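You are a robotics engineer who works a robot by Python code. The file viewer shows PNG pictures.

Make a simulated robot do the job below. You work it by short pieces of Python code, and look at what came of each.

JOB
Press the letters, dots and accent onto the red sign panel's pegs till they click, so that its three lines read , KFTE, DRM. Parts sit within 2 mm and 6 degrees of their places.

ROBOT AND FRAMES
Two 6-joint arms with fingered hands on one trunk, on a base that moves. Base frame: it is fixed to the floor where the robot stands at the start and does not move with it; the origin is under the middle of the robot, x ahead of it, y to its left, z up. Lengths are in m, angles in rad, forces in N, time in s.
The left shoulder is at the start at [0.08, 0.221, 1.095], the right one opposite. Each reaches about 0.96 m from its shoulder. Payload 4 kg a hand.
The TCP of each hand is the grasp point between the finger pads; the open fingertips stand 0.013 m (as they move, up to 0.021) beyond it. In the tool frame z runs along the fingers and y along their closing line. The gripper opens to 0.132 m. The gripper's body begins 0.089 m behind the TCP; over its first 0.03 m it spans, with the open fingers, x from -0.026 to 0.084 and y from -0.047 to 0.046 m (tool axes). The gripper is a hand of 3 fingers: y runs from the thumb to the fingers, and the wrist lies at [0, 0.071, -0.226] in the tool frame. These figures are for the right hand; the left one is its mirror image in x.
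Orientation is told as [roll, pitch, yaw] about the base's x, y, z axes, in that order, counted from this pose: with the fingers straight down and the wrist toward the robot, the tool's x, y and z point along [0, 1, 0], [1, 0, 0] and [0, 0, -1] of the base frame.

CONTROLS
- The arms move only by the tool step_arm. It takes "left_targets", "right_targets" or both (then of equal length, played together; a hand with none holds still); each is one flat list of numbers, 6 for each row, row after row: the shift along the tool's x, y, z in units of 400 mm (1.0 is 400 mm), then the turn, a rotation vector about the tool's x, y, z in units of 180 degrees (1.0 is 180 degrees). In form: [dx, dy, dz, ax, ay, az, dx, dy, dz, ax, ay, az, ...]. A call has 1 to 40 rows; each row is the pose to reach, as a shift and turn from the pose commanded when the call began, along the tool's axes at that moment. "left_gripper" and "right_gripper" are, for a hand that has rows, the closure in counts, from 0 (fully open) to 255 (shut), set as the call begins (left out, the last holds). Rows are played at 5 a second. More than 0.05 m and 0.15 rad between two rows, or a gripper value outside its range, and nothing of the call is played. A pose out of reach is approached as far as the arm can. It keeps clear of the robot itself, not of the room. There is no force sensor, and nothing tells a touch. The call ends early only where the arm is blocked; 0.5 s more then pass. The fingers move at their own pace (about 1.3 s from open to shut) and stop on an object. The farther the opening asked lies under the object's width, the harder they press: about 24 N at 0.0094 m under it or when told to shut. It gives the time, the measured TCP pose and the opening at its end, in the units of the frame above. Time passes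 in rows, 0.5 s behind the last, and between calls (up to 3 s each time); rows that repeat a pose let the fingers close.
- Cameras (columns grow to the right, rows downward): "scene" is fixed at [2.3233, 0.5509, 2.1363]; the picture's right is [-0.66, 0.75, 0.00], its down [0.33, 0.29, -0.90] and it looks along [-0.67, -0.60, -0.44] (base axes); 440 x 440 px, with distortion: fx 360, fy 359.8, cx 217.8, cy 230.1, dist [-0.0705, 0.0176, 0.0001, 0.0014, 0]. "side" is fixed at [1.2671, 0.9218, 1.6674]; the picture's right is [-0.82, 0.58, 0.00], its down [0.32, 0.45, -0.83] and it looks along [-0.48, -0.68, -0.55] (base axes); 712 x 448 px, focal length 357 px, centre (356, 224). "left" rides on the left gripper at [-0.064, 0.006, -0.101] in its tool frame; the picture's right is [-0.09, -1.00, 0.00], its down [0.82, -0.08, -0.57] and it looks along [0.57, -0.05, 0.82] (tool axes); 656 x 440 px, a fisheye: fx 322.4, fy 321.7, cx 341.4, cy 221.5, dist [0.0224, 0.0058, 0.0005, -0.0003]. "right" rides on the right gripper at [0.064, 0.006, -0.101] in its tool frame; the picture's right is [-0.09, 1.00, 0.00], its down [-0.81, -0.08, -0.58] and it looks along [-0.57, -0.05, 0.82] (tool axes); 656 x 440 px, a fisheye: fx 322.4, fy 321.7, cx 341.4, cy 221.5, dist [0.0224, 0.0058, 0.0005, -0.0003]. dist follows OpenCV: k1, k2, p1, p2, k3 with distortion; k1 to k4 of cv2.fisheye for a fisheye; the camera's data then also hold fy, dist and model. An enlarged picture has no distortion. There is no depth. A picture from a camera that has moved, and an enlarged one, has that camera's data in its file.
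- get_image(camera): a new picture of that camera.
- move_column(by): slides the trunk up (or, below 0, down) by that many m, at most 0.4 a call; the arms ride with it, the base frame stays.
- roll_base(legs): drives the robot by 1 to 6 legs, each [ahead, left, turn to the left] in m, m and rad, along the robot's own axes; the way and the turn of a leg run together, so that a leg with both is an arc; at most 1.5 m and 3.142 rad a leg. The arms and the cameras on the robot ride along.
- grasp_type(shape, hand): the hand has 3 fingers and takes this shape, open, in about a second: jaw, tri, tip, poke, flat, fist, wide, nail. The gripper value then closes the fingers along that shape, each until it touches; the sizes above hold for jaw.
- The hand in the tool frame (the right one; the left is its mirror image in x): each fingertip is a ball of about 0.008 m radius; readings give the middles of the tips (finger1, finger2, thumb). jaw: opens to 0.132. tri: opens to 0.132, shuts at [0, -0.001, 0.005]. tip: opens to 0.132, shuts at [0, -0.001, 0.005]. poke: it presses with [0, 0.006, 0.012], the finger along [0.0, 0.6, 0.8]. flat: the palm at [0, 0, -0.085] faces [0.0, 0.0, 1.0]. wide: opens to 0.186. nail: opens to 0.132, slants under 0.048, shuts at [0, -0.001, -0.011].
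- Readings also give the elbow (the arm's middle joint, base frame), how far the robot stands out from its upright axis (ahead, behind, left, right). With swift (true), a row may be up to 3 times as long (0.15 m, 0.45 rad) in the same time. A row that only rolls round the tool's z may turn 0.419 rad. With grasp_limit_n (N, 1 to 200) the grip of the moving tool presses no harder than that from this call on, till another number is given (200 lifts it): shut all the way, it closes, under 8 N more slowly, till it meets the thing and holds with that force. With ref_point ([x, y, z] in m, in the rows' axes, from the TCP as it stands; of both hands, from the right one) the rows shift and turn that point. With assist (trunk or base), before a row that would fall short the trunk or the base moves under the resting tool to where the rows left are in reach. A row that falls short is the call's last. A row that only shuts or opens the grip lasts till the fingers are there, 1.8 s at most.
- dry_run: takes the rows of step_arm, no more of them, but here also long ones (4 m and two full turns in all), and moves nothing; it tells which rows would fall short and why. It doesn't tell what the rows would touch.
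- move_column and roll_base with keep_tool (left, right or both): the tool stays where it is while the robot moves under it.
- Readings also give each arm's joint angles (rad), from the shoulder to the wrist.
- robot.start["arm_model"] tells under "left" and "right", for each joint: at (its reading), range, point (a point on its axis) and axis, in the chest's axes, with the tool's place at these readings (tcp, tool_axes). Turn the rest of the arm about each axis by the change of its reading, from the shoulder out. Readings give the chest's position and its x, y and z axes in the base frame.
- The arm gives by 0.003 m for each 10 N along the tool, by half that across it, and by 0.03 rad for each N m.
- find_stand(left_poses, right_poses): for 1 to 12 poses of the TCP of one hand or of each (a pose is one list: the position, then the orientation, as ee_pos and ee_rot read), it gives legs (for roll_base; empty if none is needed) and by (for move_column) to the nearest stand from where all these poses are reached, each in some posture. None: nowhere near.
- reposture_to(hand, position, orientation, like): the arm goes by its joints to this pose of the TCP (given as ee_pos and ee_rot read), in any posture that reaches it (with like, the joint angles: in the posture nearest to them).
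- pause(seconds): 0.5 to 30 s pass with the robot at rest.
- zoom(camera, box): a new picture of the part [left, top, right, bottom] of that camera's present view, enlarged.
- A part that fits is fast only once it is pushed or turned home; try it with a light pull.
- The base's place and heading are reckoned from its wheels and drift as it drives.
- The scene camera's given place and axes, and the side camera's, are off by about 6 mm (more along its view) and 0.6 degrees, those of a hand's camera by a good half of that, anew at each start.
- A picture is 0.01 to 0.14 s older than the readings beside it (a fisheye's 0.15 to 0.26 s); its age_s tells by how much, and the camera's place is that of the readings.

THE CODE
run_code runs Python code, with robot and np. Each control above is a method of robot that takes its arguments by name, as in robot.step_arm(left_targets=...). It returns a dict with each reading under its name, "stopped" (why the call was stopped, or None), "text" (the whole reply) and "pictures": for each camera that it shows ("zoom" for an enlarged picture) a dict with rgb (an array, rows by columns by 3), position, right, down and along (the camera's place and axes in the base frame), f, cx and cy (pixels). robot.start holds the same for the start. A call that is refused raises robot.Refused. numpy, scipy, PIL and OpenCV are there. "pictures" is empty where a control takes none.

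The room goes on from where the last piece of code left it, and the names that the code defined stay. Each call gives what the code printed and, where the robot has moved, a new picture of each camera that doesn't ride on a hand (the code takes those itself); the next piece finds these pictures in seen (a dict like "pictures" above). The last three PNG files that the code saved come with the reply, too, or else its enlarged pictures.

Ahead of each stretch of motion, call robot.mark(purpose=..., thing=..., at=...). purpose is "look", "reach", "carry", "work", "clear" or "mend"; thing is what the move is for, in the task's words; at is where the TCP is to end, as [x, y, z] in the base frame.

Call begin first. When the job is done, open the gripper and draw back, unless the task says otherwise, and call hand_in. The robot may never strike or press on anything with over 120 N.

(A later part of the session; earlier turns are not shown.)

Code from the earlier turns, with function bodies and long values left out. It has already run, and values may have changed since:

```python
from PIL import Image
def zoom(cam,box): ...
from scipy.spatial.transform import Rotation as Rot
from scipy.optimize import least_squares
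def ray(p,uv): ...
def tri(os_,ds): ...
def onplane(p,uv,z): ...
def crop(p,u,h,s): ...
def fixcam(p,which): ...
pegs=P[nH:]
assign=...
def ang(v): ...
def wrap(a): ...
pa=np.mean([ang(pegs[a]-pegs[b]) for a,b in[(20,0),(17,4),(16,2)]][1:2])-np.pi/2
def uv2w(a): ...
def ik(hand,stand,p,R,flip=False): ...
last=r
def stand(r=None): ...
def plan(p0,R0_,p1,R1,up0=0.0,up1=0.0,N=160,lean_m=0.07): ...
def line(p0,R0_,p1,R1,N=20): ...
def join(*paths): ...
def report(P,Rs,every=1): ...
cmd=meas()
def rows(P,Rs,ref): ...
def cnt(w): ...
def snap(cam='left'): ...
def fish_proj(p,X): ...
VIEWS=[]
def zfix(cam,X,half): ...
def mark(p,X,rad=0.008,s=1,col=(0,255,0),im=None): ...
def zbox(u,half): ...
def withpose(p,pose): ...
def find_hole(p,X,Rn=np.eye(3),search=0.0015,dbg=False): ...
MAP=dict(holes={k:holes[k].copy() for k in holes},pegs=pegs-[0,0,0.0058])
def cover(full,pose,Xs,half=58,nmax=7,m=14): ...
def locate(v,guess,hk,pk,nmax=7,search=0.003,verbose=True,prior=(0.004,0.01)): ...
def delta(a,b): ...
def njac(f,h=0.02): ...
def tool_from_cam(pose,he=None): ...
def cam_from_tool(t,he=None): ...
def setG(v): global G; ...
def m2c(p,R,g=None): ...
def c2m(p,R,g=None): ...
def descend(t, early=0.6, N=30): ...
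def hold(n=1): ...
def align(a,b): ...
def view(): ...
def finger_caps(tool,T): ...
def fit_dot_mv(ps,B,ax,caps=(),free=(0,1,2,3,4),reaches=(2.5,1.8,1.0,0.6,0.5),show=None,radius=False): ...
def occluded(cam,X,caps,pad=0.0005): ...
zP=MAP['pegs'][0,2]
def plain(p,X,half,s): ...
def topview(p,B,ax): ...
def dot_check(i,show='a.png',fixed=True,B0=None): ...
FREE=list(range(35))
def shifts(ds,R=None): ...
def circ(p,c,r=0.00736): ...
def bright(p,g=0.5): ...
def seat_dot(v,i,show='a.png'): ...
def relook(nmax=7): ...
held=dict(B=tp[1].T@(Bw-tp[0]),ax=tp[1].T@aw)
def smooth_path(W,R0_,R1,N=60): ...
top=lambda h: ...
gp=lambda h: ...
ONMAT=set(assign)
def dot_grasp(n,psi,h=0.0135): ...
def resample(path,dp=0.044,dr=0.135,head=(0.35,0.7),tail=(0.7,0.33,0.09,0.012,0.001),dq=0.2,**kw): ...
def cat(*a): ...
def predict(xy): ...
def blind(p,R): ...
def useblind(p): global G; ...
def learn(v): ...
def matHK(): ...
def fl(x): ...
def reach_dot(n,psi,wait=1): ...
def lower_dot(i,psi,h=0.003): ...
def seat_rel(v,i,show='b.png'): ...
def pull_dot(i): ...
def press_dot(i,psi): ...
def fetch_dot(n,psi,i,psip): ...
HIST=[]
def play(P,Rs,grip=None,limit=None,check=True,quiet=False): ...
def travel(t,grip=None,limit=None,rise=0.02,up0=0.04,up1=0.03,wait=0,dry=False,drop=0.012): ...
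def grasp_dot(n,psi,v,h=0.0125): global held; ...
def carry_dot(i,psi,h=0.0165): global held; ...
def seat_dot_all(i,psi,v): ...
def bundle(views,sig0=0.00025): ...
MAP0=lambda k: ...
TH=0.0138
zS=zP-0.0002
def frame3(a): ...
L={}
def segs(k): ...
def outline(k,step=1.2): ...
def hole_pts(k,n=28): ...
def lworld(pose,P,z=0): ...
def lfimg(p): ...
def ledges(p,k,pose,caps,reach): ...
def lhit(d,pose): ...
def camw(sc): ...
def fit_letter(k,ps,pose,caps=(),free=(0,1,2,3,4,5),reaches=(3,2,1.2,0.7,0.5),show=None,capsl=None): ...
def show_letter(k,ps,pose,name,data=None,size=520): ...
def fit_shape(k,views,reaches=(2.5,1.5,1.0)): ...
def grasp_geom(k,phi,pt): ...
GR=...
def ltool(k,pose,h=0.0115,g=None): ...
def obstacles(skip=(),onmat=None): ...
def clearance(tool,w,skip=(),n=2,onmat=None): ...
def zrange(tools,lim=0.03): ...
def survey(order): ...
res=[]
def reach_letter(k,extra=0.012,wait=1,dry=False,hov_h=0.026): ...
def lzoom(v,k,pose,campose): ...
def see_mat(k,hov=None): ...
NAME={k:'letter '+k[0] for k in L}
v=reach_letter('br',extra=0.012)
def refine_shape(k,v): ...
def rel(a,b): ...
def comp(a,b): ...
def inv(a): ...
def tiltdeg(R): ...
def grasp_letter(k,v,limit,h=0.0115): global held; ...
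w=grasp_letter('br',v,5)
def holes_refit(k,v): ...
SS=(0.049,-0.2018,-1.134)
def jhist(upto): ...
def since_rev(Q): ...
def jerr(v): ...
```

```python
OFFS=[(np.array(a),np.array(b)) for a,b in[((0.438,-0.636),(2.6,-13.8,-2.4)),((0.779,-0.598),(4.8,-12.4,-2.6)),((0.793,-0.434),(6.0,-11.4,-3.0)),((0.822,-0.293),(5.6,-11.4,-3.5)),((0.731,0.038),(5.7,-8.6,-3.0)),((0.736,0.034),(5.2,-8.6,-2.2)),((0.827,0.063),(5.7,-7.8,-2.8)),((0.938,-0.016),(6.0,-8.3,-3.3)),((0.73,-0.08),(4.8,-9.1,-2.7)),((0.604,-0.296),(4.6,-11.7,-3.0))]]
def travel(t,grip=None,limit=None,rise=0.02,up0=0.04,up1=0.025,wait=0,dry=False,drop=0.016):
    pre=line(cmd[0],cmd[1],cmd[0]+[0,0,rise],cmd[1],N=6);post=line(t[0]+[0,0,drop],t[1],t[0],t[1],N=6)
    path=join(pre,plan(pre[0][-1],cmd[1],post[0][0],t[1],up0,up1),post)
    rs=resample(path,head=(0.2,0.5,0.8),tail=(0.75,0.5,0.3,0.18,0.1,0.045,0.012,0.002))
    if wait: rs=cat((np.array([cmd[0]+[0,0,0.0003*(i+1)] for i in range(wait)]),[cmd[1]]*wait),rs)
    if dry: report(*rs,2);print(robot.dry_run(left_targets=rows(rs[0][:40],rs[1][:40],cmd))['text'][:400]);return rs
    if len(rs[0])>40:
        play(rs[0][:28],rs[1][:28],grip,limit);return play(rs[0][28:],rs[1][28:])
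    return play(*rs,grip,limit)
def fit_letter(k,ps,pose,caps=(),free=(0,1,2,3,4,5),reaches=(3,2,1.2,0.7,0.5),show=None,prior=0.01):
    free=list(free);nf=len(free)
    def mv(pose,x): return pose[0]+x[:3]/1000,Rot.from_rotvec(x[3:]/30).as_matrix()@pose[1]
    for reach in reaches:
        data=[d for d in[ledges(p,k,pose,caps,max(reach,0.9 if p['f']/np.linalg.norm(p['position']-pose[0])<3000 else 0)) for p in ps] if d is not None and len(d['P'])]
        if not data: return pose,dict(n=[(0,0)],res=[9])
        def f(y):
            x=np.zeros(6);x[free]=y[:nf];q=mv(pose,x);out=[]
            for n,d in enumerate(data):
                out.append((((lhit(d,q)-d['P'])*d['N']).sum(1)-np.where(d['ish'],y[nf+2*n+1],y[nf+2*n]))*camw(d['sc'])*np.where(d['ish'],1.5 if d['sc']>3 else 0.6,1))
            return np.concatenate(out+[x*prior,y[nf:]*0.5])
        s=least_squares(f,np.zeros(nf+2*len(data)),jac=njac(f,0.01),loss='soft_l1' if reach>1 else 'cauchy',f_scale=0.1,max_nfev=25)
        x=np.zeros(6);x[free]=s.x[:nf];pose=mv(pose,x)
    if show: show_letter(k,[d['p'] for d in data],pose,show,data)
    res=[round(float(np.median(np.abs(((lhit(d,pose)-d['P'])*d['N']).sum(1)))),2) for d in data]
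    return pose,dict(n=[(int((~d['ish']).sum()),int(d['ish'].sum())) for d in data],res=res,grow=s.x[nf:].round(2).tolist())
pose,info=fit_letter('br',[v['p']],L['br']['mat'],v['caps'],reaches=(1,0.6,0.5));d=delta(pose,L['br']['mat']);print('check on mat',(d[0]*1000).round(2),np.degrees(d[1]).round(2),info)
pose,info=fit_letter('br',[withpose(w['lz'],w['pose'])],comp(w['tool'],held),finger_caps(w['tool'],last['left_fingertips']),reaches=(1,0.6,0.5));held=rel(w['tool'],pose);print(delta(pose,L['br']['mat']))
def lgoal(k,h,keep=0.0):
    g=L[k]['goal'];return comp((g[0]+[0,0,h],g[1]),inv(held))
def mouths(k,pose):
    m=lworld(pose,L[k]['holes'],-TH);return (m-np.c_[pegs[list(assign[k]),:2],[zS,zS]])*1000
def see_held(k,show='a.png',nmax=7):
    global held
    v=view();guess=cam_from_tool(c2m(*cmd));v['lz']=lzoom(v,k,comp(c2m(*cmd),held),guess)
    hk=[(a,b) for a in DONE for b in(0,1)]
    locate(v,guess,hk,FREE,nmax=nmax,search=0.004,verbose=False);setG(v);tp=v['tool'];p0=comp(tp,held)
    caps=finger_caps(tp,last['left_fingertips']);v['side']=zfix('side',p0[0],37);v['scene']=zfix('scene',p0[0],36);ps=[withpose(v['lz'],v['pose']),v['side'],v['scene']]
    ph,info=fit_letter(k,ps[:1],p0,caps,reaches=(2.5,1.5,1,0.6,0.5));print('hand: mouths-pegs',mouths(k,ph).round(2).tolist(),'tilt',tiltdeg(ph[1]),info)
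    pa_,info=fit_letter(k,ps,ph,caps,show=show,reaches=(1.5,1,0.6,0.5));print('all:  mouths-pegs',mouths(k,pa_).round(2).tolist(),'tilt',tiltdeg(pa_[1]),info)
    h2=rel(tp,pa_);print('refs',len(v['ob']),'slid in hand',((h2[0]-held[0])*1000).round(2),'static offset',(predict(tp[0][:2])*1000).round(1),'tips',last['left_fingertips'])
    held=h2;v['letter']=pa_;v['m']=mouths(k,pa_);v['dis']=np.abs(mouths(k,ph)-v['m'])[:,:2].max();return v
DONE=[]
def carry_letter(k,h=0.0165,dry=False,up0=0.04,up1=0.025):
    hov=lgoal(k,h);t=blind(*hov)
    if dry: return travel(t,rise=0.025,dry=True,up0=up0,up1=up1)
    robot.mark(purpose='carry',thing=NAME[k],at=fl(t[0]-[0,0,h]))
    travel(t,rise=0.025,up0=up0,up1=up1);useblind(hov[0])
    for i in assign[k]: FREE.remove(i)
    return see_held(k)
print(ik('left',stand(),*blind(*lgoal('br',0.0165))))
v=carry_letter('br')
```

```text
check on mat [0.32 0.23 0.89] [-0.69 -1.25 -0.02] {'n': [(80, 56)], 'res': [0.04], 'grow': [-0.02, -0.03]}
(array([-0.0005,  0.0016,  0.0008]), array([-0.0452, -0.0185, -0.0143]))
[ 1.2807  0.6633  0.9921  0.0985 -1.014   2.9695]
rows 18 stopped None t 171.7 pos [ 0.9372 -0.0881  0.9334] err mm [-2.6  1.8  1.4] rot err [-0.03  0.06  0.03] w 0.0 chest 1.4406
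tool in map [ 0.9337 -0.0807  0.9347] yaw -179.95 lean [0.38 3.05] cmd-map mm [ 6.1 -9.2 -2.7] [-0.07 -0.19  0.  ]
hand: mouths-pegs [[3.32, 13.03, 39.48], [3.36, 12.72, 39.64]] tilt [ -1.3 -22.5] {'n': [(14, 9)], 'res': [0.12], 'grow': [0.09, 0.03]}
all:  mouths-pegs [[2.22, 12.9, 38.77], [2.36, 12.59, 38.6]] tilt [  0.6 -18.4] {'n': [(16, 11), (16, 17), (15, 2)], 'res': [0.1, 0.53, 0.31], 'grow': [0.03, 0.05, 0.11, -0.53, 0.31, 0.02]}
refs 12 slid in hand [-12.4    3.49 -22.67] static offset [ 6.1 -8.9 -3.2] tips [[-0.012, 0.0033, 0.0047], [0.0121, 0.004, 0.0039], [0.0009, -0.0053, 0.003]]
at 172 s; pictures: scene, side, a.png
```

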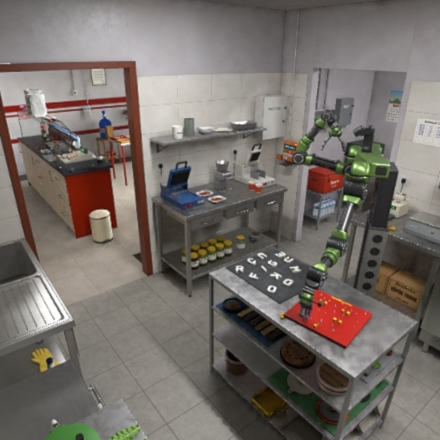

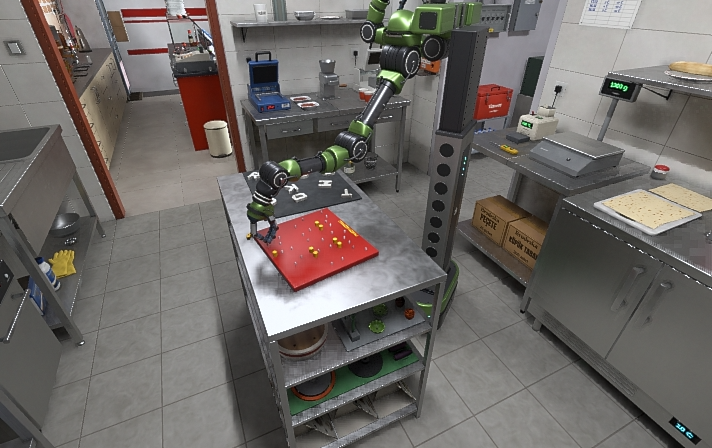

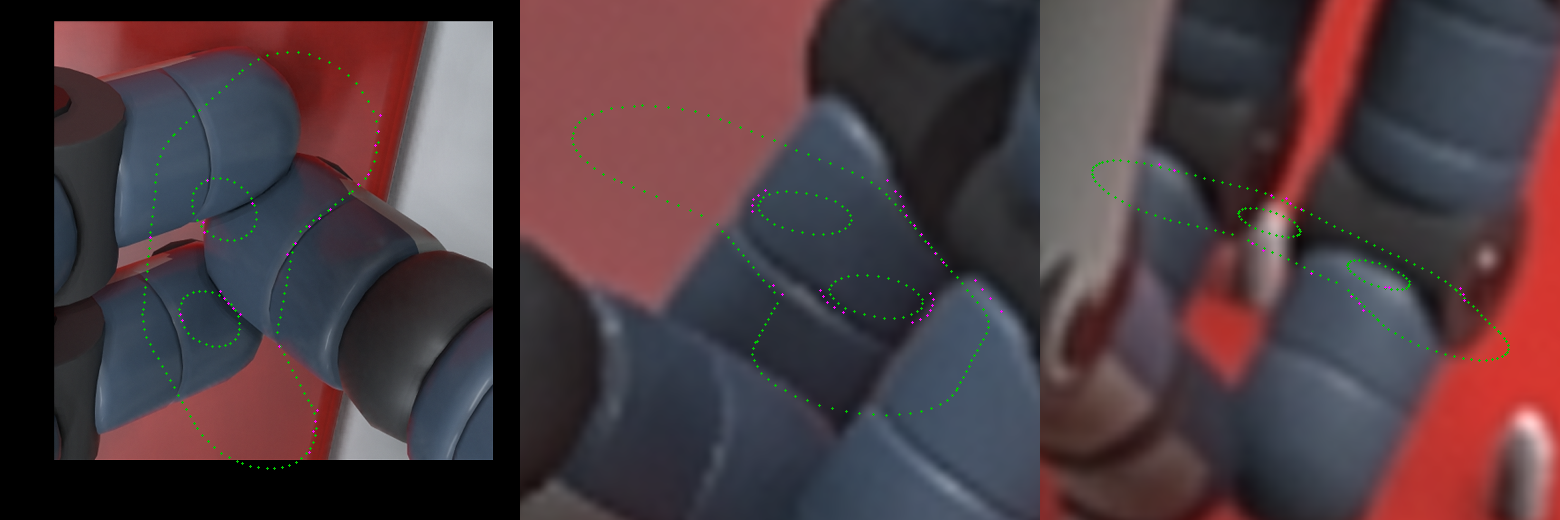

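```python
for i in assign['br']: FREE.append(i)
zs_=fixcam(zoom('side',[248-59,236-37,248+59,236+37]),'side');zc2=fixcam(zoom('scene',[282-36,315-36,282+36,315+36]),'scene')
Image.fromarray(np.hstack([crop(zs_,(356,224),70,5),crop(zc2,(220,220),70,5)])).save('a.png')
Image.fromarray(snap()['rgb']).resize((1312,880),Image.LANCZOS).save('b.png')
print(tri([zs_['position'],zc2['position']],[ray(zs_,(356,224))[0],ray(zc2,(220,220))[0]]))
report(HIST[-1][0],HIST[-1][1])
```

```text
(array([ 0.9641, -0.1927,  0.9002]), [np.float64(0.00310154844948951), np.float64(0.0031015484494895432)])
0 [ 0.799  -0.4453  0.9119] yaw 118 lean 0 [ 0.7349  0.4034  1.3507  0.4488 -1.2113  2.4173]
1 [ 0.7995 -0.4441  0.9326] yaw 118 lean 0 [ 0.737   0.4092  1.4022  0.4394 -1.2623  2.445 ]
2 [ 0.8105 -0.4164  0.9464] yaw 123 lean 0 [ 0.7849  0.4073  1.4462  0.4131 -1.2882  2.5022]
3 [ 0.8256 -0.3782  0.9538] yaw 130 lean 1 [ 0.8504  0.408   1.4682  0.3797 -1.2935  2.5653]
4 [ 0.8409 -0.3396  0.9583] yaw 137 lean 1 [ 0.9154  0.4159  1.4702  0.3451 -1.2889  2.6244]
5 [ 0.8562 -0.3009  0.9612] yaw 144 lean 1 [ 0.9789  0.4315  1.4554  0.309  -1.2774  2.6812]
6 [ 0.8716 -0.2621  0.9628] yaw 151 lean 1 [ 1.0403  0.4551  1.4244  0.2717 -1.2598  2.7364]
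7 [ 0.887  -0.2232  0.9635] yaw 158 lean 2 [ 1.0991  0.4866  1.3769  0.2332 -1.2357  2.7908]
8 [ 0.9024 -0.1844  0.963 ] yaw 165 lean 2 [ 1.155   0.5265  1.3114  0.1937 -1.2039  2.8448]
9 [ 0.9177 -0.1456  0.9611] yaw 171 lean 2 [ 1.2078  0.5755  1.2252  0.1532 -1.1621  2.899 ]
10 [ 0.9292 -0.1166  0.9581] yaw 176 lean 3 [ 1.2453  0.6188  1.1428  0.1224 -1.1209  2.94  ]
11 [ 0.9367 -0.0976  0.9539] yaw 179 lean 3 [ 1.2689  0.6511  1.075   0.1021 -1.0844  2.9671]
12 [ 0.9398 -0.0899  0.9462] yaw -180 lean 3 [ 1.2783  0.6649  1.0284  0.0946 -1.0515  2.9766]
13 [ 0.9398 -0.0899  0.9386] yaw -180 lean 3 [ 1.2783  0.6648  1.0067  0.0958 -1.0298  2.9742]
14 [ 0.9398 -0.0899  0.9345] yaw -180 lean 3 [ 1.2783  0.665   0.9942  0.0965 -1.0176  2.9728]
15 [ 0.9398 -0.0899  0.9326] yaw -180 lean 3 [ 1.2783  0.6652  0.9885  0.0969 -1.012   2.9722]
16 [ 0.9398 -0.0899  0.9321] yaw -180 lean 3 [ 1.2783  0.6652  0.9869  0.0969 -1.0105  2.972 ]
17 [ 0.9398 -0.0899  0.932 ] yaw -180 lean 3 [ 1.2783  0.6652  0.9867  0.097  -1.0103  2.972 ]
at 172 s; pictures: a.png, b.png
```

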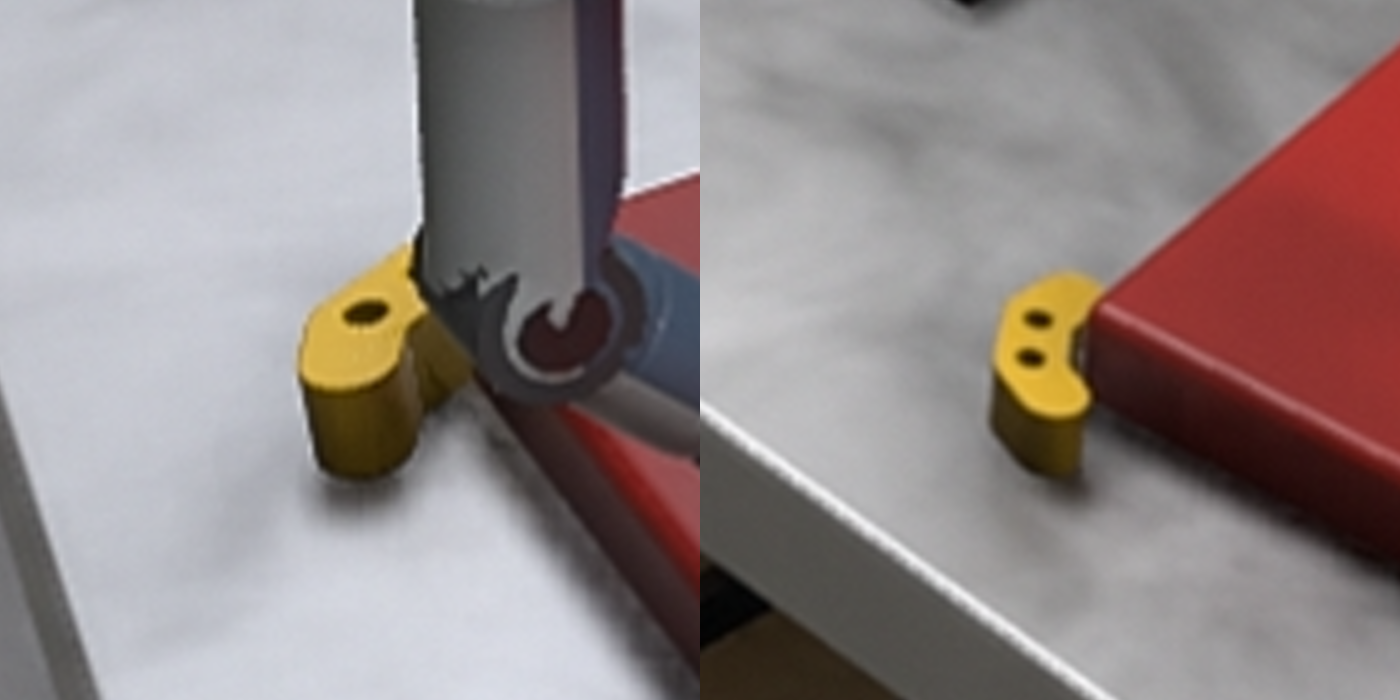

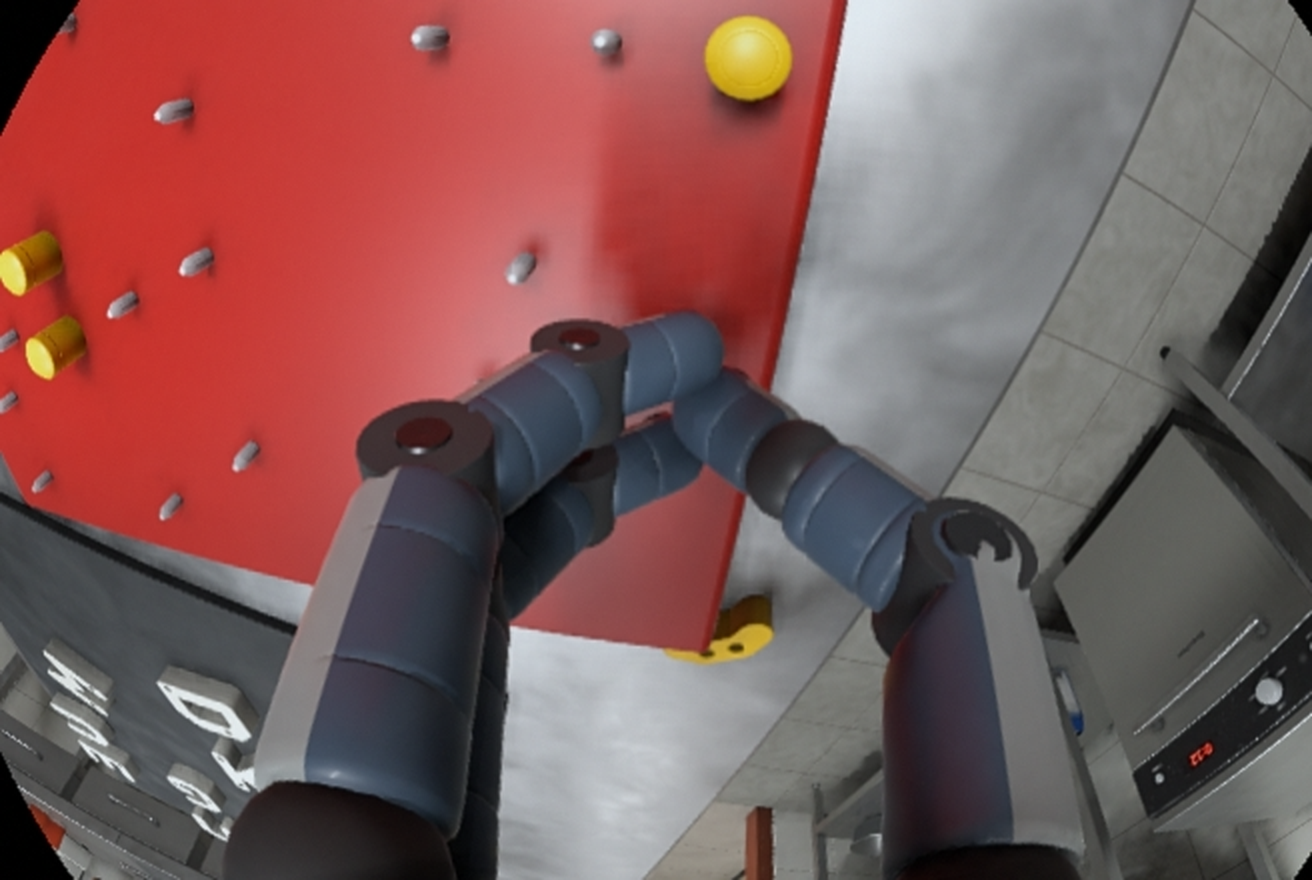

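```python
vb=view();locate(vb,cam_from_tool(c2m(*cmd)),[],FREE,nmax=6,search=0.003,verbose=False);setG(vb)
hb=withpose(zbox((362,318),45),vb['pose'])
u1=lambda a:np.array([356-70+a[0]/5,224-70+a[1]/5]);u2=lambda a:np.array([220-70+(a[0]-700)/5,220-70+a[1]/5])
h1,e=tri([zs_['position'],zc2['position']],[ray(zs_,u1((366,312)))[0],ray(zc2,u2((1030,357)))[0]]);print(h1,e)
h0=onplane(zc2,[u2((1038,319))],h1[2])[0];print(h0,np.linalg.norm(h1-h0))
print('table top',h1[2]-TH,'far edge',onplane(zc2,[u2((700,405)),u2((1105,700))],h1[2]-TH),'corner',onplane(zc2,[u2((1092,306)),u2((1400,42)),u2((1400,472))],zP+0.0006))
# up of the breve points to its concave side
d=(h1-h0)[:2];up=np.array([-d[1],d[0]]);up*=np.sign(up@[-1,1]);a=ang(up);c=(h0+h1)/2;c[:2]-=uv2w(a)@L['br']['holes'].mean(0)/1000
caps=finger_caps(vb['tool'],last['left_fingertips'])
pb,info=fit_letter('br',[zc2,hb],(c,frame3(a)),caps,free=(0,1,2,5),show='a.png',reaches=(1.5,1,0.6));print(pb[0],np.degrees(ang(pb[1][:2,1])),info)
tw=w['tool'][0]+np.array(w['r']['left_fingertips'])@w['tool'][1].T
Image.fromarray(np.hstack([np.clip((hb['rgb']/255.)**0.8*255,0,255).astype(np.uint8),mark(withpose(w['lz'],w['pose']),tw)])).save('b.png')
```

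```text
tool in map [ 0.9336 -0.0807  0.9346] yaw -179.95 lean [0.33 3.11] cmd-map mm [ 6.2 -9.2 -2.6] [-0.02 -0.24 -0.  ]
[ 0.9608 -0.1988  0.8973] [np.float64(9.184852079482332e-06), np.float64(9.184852079522515e-06)]
[ 0.951  -0.2034  0.8973] 0.010808890444702447
table top 0.8834762211196938 far edge [[ 0.996  -0.2437  0.8835]
 [ 1.0141 -0.1484  0.8835]] corner [[ 0.9504 -0.1934  0.9052]
 [ 0.8486 -0.1918  0.9052]
 [ 0.9528 -0.1296  0.9052]]
[ 0.9546 -0.1982  0.8965] 116.43484144302533 {'n': [(71, 56), (55, 49)], 'res': [0.13, 0.05], 'grow': [-0.04, 0.06, 0.01, -0.06]}
at 172 s; pictures: a.png, b.png
```

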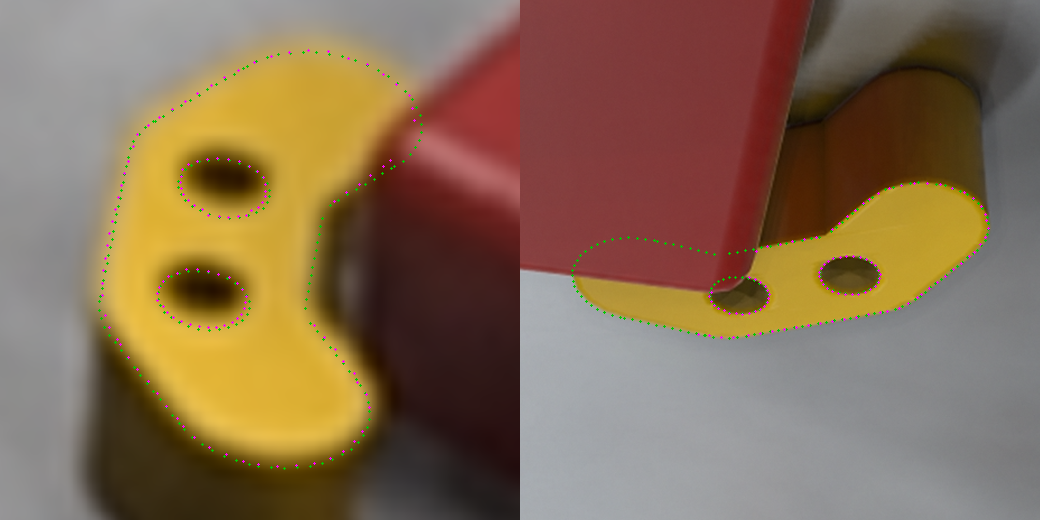

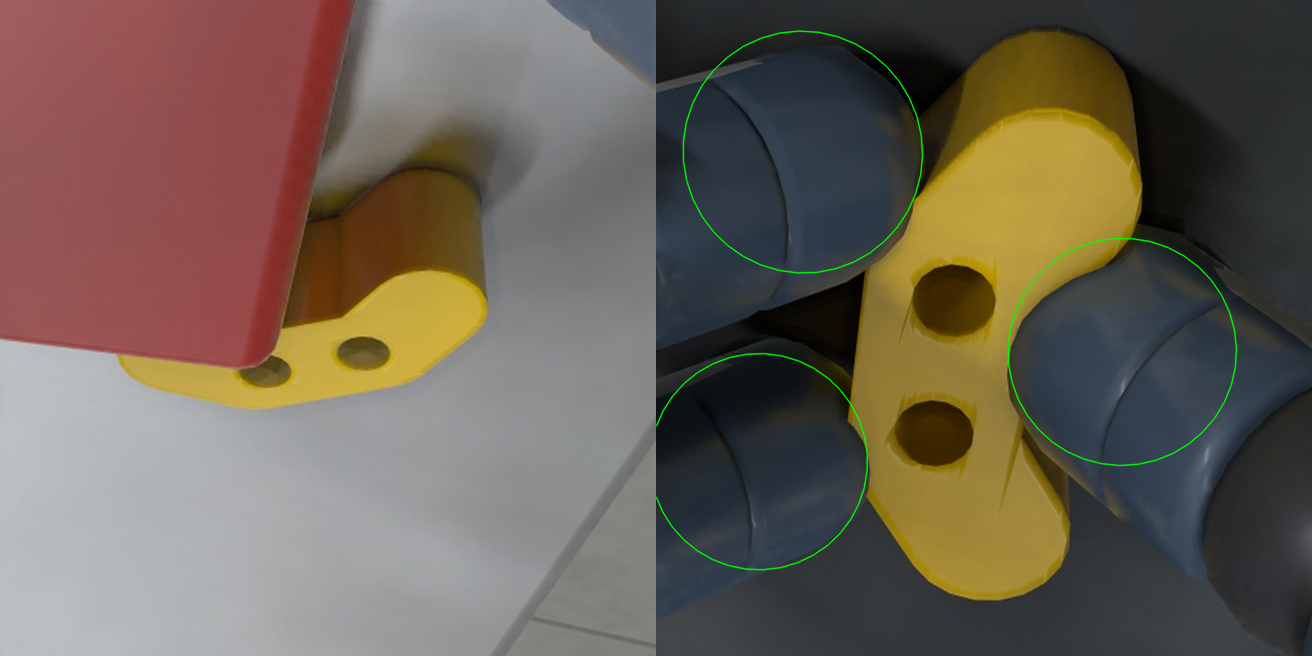

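```python
import inspect
names=[n for n,o in globals().items() if callable(o) and getattr(o,'__module__',None) in (None,'__main__',__name__) and hasattr(o,'__code__')]
print(names)
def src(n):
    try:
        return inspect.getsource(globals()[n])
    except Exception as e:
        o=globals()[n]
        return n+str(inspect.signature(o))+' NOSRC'
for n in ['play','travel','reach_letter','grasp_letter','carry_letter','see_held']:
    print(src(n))
```

```text
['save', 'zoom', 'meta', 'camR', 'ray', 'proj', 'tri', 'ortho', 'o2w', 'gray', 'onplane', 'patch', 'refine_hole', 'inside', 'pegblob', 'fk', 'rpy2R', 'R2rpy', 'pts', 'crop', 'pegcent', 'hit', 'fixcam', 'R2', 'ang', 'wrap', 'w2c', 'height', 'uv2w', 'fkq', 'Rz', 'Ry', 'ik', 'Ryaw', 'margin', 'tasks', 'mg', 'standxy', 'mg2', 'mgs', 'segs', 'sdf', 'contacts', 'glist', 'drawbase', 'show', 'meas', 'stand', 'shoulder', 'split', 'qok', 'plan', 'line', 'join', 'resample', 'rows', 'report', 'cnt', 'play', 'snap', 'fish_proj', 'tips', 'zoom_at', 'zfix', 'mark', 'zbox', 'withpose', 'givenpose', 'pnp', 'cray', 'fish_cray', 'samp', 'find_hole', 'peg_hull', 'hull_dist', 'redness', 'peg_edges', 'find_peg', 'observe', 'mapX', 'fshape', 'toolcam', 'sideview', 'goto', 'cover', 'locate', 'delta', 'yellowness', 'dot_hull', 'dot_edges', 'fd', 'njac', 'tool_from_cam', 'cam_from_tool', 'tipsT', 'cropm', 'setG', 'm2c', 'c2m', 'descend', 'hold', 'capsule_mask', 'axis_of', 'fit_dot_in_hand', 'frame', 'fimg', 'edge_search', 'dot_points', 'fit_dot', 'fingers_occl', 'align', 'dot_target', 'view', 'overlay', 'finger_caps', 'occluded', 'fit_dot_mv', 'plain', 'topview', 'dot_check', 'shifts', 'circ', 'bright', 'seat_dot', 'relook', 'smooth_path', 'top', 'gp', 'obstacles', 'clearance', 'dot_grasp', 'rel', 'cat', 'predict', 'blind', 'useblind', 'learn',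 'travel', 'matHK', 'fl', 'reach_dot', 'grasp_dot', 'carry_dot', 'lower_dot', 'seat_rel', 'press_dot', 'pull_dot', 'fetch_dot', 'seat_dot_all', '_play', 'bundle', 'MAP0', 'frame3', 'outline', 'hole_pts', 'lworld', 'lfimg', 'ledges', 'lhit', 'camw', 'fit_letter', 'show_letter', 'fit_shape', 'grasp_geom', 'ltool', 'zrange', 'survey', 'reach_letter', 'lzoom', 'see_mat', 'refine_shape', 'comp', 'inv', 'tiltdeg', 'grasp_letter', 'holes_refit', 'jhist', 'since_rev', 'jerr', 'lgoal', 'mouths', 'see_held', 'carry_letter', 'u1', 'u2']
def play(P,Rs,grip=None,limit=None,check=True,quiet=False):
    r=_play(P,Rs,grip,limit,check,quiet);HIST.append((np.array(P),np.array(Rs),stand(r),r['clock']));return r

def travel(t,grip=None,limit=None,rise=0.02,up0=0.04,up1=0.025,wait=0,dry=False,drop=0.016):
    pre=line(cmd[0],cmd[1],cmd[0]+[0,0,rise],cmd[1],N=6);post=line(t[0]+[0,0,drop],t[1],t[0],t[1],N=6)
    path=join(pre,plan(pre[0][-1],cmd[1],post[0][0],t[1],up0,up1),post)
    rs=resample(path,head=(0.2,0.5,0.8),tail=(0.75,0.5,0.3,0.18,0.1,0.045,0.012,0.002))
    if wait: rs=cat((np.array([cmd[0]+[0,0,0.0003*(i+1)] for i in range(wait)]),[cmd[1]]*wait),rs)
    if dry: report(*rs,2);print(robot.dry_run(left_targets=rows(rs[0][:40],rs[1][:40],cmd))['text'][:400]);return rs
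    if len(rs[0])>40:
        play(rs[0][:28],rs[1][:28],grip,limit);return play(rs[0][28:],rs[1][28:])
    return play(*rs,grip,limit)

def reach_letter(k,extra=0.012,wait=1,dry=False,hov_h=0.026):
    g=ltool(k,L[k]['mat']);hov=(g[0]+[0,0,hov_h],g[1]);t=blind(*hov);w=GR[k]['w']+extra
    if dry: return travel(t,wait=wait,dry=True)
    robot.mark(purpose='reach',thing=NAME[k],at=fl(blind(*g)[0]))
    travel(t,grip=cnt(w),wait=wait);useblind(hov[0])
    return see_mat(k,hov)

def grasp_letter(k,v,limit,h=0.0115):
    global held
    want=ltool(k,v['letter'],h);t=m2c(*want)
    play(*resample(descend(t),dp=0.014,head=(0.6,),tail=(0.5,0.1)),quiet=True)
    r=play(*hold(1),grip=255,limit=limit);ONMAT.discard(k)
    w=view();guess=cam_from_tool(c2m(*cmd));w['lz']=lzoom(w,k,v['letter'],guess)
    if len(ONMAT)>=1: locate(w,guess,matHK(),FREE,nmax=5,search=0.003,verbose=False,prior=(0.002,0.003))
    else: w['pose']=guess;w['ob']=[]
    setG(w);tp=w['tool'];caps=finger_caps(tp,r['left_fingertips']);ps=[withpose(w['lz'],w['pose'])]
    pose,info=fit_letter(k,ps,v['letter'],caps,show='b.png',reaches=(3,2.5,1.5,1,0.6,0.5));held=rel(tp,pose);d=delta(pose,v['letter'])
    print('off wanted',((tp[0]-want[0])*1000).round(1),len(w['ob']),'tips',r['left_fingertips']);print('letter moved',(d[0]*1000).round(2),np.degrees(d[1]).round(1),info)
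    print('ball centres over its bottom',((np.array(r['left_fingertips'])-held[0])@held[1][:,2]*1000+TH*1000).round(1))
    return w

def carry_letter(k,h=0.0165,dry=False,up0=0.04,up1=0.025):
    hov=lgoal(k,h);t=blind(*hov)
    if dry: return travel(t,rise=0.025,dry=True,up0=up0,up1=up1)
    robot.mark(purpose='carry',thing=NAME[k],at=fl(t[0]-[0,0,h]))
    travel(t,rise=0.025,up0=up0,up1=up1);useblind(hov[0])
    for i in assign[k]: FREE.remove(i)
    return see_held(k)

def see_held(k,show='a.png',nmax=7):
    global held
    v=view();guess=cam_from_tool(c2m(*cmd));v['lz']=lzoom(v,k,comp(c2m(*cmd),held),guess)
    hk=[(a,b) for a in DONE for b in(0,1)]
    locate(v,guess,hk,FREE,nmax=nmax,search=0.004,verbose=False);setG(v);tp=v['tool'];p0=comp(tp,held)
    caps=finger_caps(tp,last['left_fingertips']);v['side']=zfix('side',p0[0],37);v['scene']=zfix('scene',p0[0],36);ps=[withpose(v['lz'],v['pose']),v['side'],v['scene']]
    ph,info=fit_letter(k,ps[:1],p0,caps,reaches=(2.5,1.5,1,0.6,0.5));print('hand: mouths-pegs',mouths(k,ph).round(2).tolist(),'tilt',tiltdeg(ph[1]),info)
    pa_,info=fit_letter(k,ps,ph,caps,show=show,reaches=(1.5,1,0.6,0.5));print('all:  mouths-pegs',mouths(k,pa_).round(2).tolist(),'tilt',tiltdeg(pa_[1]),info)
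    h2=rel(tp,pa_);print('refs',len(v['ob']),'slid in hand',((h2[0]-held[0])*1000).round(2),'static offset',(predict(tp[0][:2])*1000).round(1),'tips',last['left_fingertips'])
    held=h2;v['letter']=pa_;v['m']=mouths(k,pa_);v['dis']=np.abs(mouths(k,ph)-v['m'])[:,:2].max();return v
at 172 s; pictures: none, as the robot has not moved
```

```python
np.set_printoptions(suppress=True,precision=4,linewidth=200)
print(GR)
print(L['br'])
print(assign)
print(FREE, ONMAT, DONE)
print(last['text'])
print(cmd)
print(pb)
print({k:(v.round(4).tolist() if hasattr(v,'round') else v) for k,v in MAP['pegs'].items()} if isinstance(MAP['pegs'],dict) else MAP['pegs'])
```

```text
43, 149],
        [139, 140, 145],
        [139, 140, 145]],

       [[188, 190, 197],
        [189, 191, 199],
        [190, 192, 199],
        ...,
        [143, 144, 149],
        [142, 142, 148],
        [139, 140, 146]]], shape=(448, 712, 3), dtype=uint8), '_f': [array([[ 75.3012,  75.8464,  76.3517, ...,  30.1647,  30.1159,  29.6853],
       [ 75.5245,  76.067 ,  76.5719, ...,  28.9774,  28.5163,  28.3091],
       [ 75.9693,  76.2767,  76.459 , ...,  27.0701,  26.5582,  26.8879],
       ...,
       [190.9252, 190.469 , 190.5653, ..., 140.9742, 139.2851, 138.3592],
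       [189.5706, 189.7169, 190.07  , ..., 141.7241, 139.9541, 139.008 ],
       [188.6077, 189.1924, 189.9248, ..., 142.5995, 141.0243, 139.6079]], shape=(448, 712)), array([[ 38.3112,  39.011 ,  39.8525, ...,  31.9727,  31.89  ,  31.7774],
       [ 38.4455,  38.9359,  39.4974, ...,  31.3363,  31.4614,  31.7067],
       [ 38.5829,  38.6574,  38.7323, ...,  31.3677,  32.3092,  33.2514],
       ...,
       [191.4772, 191.2538, 191.8377, ..., 142.1523, 140.2902, 139.3539],
       [190.6097, 190.9272, 191.6596, ..., 142.7354, 140.8349, 139.9455],
       [190.3185, 190.9657, 191.8499, ..., 143.4558, 141.6623, 140.426 ]], shape=(448, 712)), array([[ 26.8008,  26.9415,  27.1368, ...,  33.6271,  33.6264,  33.533 ],
       [ 26.4216,  26.7269,  26.8835, ...,  33.0584,  32.7955,  32.7752],
       [ 25.9646,  26.2146,  26.2479, ...,  32.1012,  32.1824,  32.8077],
       ...,
       [198.6877, 198.7068, 199.2698, ..., 147.0781, 145.3378, 144.3801],
       [197.8594, 198.4675, 199.0433, ..., 147.984 , 146.1307, 145.201 ],
       [197.5691, 198.4701, 199.0951, ..., 148.7567, 147.2637, 146.1421]], shape=(448, 712))], '_g': array([[ 47.4905,  48.2158,  49.0183, ...,  31.6448,  31.5222,  31.2882],
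       [ 47.651 ,  48.2333,  48.8231, ...,  30.7149,  30.6464,  30.763 ],
       [ 47.96  ,  48.094 ,  48.1382, ...,  30.036 ,  30.6245,  31.5638],
       ...,
       [191.3968, 190.9226, 191.4898, ..., 141.7044, 139.8528, 138.9787],
       [190.2717, 190.5757, 191.1897, ..., 142.4786, 140.4933, 139.6672],
       [189.8036, 190.5107, 191.3788, ..., 143.3368, 141.5564, 140.152 ]], shape=(448, 712))}, ()), ({'position': array([2.3218, 0.5526, 2.1378]), 'right': array([-0.6647,  0.7471,  0.0031]), 'down': array([ 0.3242,  0.2922, -0.8998]), 'along': array([-0.6731, -0.5971, -0.4365]), 'f': 2153.8, 'cx': -43.1, 'cy': -47.6, 'age_s': 0.081, 'rgb': array([[[ 84,  80,  77],
        [ 84,  81,  77],
        [ 85,  82,  78],
        ...,
        [145, 138, 140],
        [145, 139, 142],
        [144, 139, 142]],

       [[ 84,  80,  77],
        [ 85,  82,  78],
        [ 85,  82,  78],
        ...,
        [145, 139, 140],
        [144, 138, 140],
        [144, 138, 140]],

       [[ 83,  79,  76],
        [ 84,  81,  77],
        [ 85,  82,  78],
        ...,
        [143, 137, 138],
        [142, 136, 137],
        [140, 133, 135]],

       ...,

       [[  2,   1,   1],
        [  4,   3,   3],
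        [  5,   5,   4],
        ...,
        [214,  58,  52],
        [215,  58,  52],
        [214,  58,  52]],

       [[  0,   0,   2],
        [  1,   1,   2],
        [  1,   1,   1],
        ...,
        [215,  58,  52],
        [214,  57,  51],
        [213,  56,  50]],

       [[  2,   2,   5],
        [  0,   0,   2],
        [  2,   2,   2],
        ...,
        [215,  58,  52],
        [215,  57,  51],
        [214,  57,  51]]], shape=(440, 440, 3), dtype=uint8), '_f': [array([[ 84.0694,  84.3802,  84.9202, ..., 144.7602, 144.5458, 144.1254],
       [ 83.9824,  84.4384,  84.7645, ..., 144.3962, 143.7259, 143.2024],
       [ 83.7441,  84.3031,  84.8485, ..., 143.2679, 142.0114, 141.2185],
       ...,
       [  2.6361,   3.3449,   4.0626, ..., 214.139 , 214.1844, 213.938 ],
       [  1.2103,   1.6167,   2.3545, ..., 214.6215, 214.2957, 213.7729],
       [  1.2183,   1.014 ,   1.6445, ..., 214.875 , 214.5558, 214.0279]], shape=(440, 440)), array([[ 80.3425,  81.1298,  81.8764, ..., 138.4354, 138.5568, 138.6216],
       [ 80.2614,  81.1991,  81.7264, ..., 138.2942, 137.6859, 137.2183],
       [ 80.0969,  81.1883,  81.8785, ..., 137.3254, 136.0179, 134.9349],
       ...,
       [  1.9878,   2.9603,   3.9827, ...,  57.9748,  57.8627,  57.6416],
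       [  0.9714,   1.4284,   2.1258, ...,  57.8014,  57.3243,  56.9103],
       [  1.1957,   0.9752,   1.3842, ...,  57.7495,  57.2053,  56.8633]], shape=(440, 440)), array([[ 77.0692,  77.3641,  77.7324, ..., 140.2253, 141.0052, 141.3196],
       [ 76.9881,  77.4435,  77.691 , ..., 139.6589, 139.5386, 139.3766],
       [ 76.8176,  77.422 ,  77.8798, ..., 138.2393, 137.2381, 136.6683],
       ...,
       [  2.3571,   2.9367,   3.6833, ...,  52.0315,  51.8676,  51.6416],
       [  2.4821,   2.3131,   2.4392, ...,  51.8012,  51.3247,  50.9103],
       [  3.5713,   2.513 ,   2.0604, ...,  51.7333,  51.205 ,  50.8633]], shape=(440, 440))], '_g': array([[ 81.2171,  81.9296,  82.683 , ..., 139.991 , 140.1319, 140.0813],
       [ 81.1433,  82.0853,  82.528 , ..., 139.9217, 139.2765, 138.7916],
       [ 80.8326,  81.9396,  82.6404, ..., 138.8042, 137.4483, 136.28  ],
       ...,
       [  1.9991,   3.075 ,   4.1158, ...,  97.0295,  96.9946,  96.741 ],
       [  0.8611,   1.3427,   2.0446, ...,  97.0393,  96.521 ,  96.0012],
       [  1.2823,   0.8639,   1.438 , ...,  97.0704,  96.5359,  96.1425]], shape=(440, 440))}, ())]}
{'D': (20, 19), 'U2': (13, 16), 'R': (12, 11), 'U1': (2, 3), 'M': (0, 1), 'K': (22, 21), 'O': (18, 23), 'F': (14, 10), 'T': (9, 8), 'E': (7, 6), 'C': (27, 26), 'I': (28, 29), 'G': (31, 32), 'br': (34, 33)}
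[0, 1, 2, 3, 6, 7, 8, 9, 10, 11, 12, 13, 14, 16, 18, 19, 20, 21, 22, 23, 26, 27, 28, 29, 31, 32, 34, 33] {'F', 'D', 'T', 'U1', 'I', 'C', 'U2', 'E', 'M', 'G', 'R', 'K', 'O'} []
clock: 171.7
left_ee_pos: [0.9372, -0.0881, 0.9334]
left_ee_rot: [-0.005, -0.051, -3.14]
left_gripper_width: 0.0
left_shape: jaw
left_fingertips: [[-0.012, 0.0033, 0.0047], [0.0121, 0.004, 0.0039], [0.0009, -0.0053, 0.003]]
left_joint angles: [1.283, 0.658, 0.0, 1.018, 0.099, -1.033, 2.969]
left_elbow: [0.5331, -0.1408, 1.1639]
right_ee_pos: [-0.081, -0.5148, 1.5652]
right_ee_rot: [-0.003, 0.002, -1.132]
right_gripper_width: 0.1321
right_shape: jaw
right_fingertips: [[0.0119, 0.0744, 0.0051], [-0.0122, 0.074, 0.0046], [-0.0001, -0.0752, 0.004]]
right_joint angles: [0.136, 1.585, 0.0, 2.133, 0.093, 1.871, -0.077]
right_elbow: [-0.0096, -0.7271, 1.4842]
left joints allow a turn about the tool's z of: [1.222, 0.0]
trunk travel left (down, up): [-0.692, 0.148]
robot x, y, heading: [0.0479, -0.1977, -1.134]
stands out: [0.53, 0.29, 0.91, 0.326]
chest position: [0.0483, -0.2022, 1.4406]
chest axes: [[0.4248, -0.9053, -0.0021], [0.9053, 0.4248, -0.0014], [0.0022, -0.0013, 1.0]]
(array([ 0.9398, -0.0899,  0.932 ]), array([[ 0.0008, -0.9987, -0.05  ],
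       [-1.    , -0.0011,  0.0054],
       [-0.0055,  0.05  , -0.9987]]))
(array([ 0.9546, -0.1982,  0.8965]), array([[ 0.8954, -0.4452,  0.    ],
       [ 0.4452,  0.8954,  0.    ],
       [ 0.    ,  0.    ,  1.    ]]))
[[ 0.6656 -0.1615  0.9046]
 [ 0.6665 -0.1217  0.9046]
 [ 0.687  -0.0933  0.9046]
 [ 0.6877 -0.0595  0.9046]
 [ 0.7272 -0.0923  0.9046]
 [ 0.7279 -0.0625  0.9046]
 [ 0.7532 -0.1573  0.9046]
 [ 0.8015 -0.1276  0.9046]
 [ 0.7668 -0.0781  0.9046]
 [ 0.8028 -0.065   0.9046]
 [ 0.8037 -0.0252  0.9046]
 [ 0.7086 -0.0153  0.9046]
 [ 0.6663  0.0065  0.9046]
 [ 0.6898  0.0378  0.9046]
 [ 0.7606  0.0046  0.9046]
 [ 0.73    0.039   0.9046]
 [ 0.6905  0.0716  0.9046]
 [ 0.7306  0.0687  0.9046]
 [ 0.7576  0.0532  0.9046]
 [ 0.6961  0.1032  0.9046]
 [ 0.666   0.1377  0.9046]
 [ 0.7623  0.1357  0.9046]
 [ 0.804   0.1348  0.9046]
 [ 0.8053  0.0523  0.9046]
 [ 0.8253  0.0369  0.9046]
 [ 0.826   0.0667  0.9046]
 [ 0.8697  0.0459  0.9046]
 [ 0.902   0.0672  0.9046]
 [ 0.8744 -0.0148  0.9046]
 [ 0.9102 -0.0155  0.9046]
 [ 0.9365 -0.0161  0.9046]
 [ 0.8942 -0.0638  0.9046]
 [ 0.8826 -0.0975  0.9046]
 [ 0.934  -0.087   0.9046]
 [ 0.9343 -0.0764  0.9046]]
at 172 s; pictures: none, as the robot has not moved
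```

```python
s=robot.get_image(camera='side')['pictures']['side'];Image.fromarray(s['rgb']).resize((1424,896),Image.BICUBIC).save('a.png')
z1=zfix('side',pb[0],37);z2=zfix('scene',pb[0],36)
show_letter('br',[z1,z2],pb,'b.png',size=600)
f=snap();Image.fromarray(f['rgb']).resize((1312,880),Image.BICUBIC).save('c.png')
```

```text
at 172 s; pictures: a.png, b.png, c.png
```

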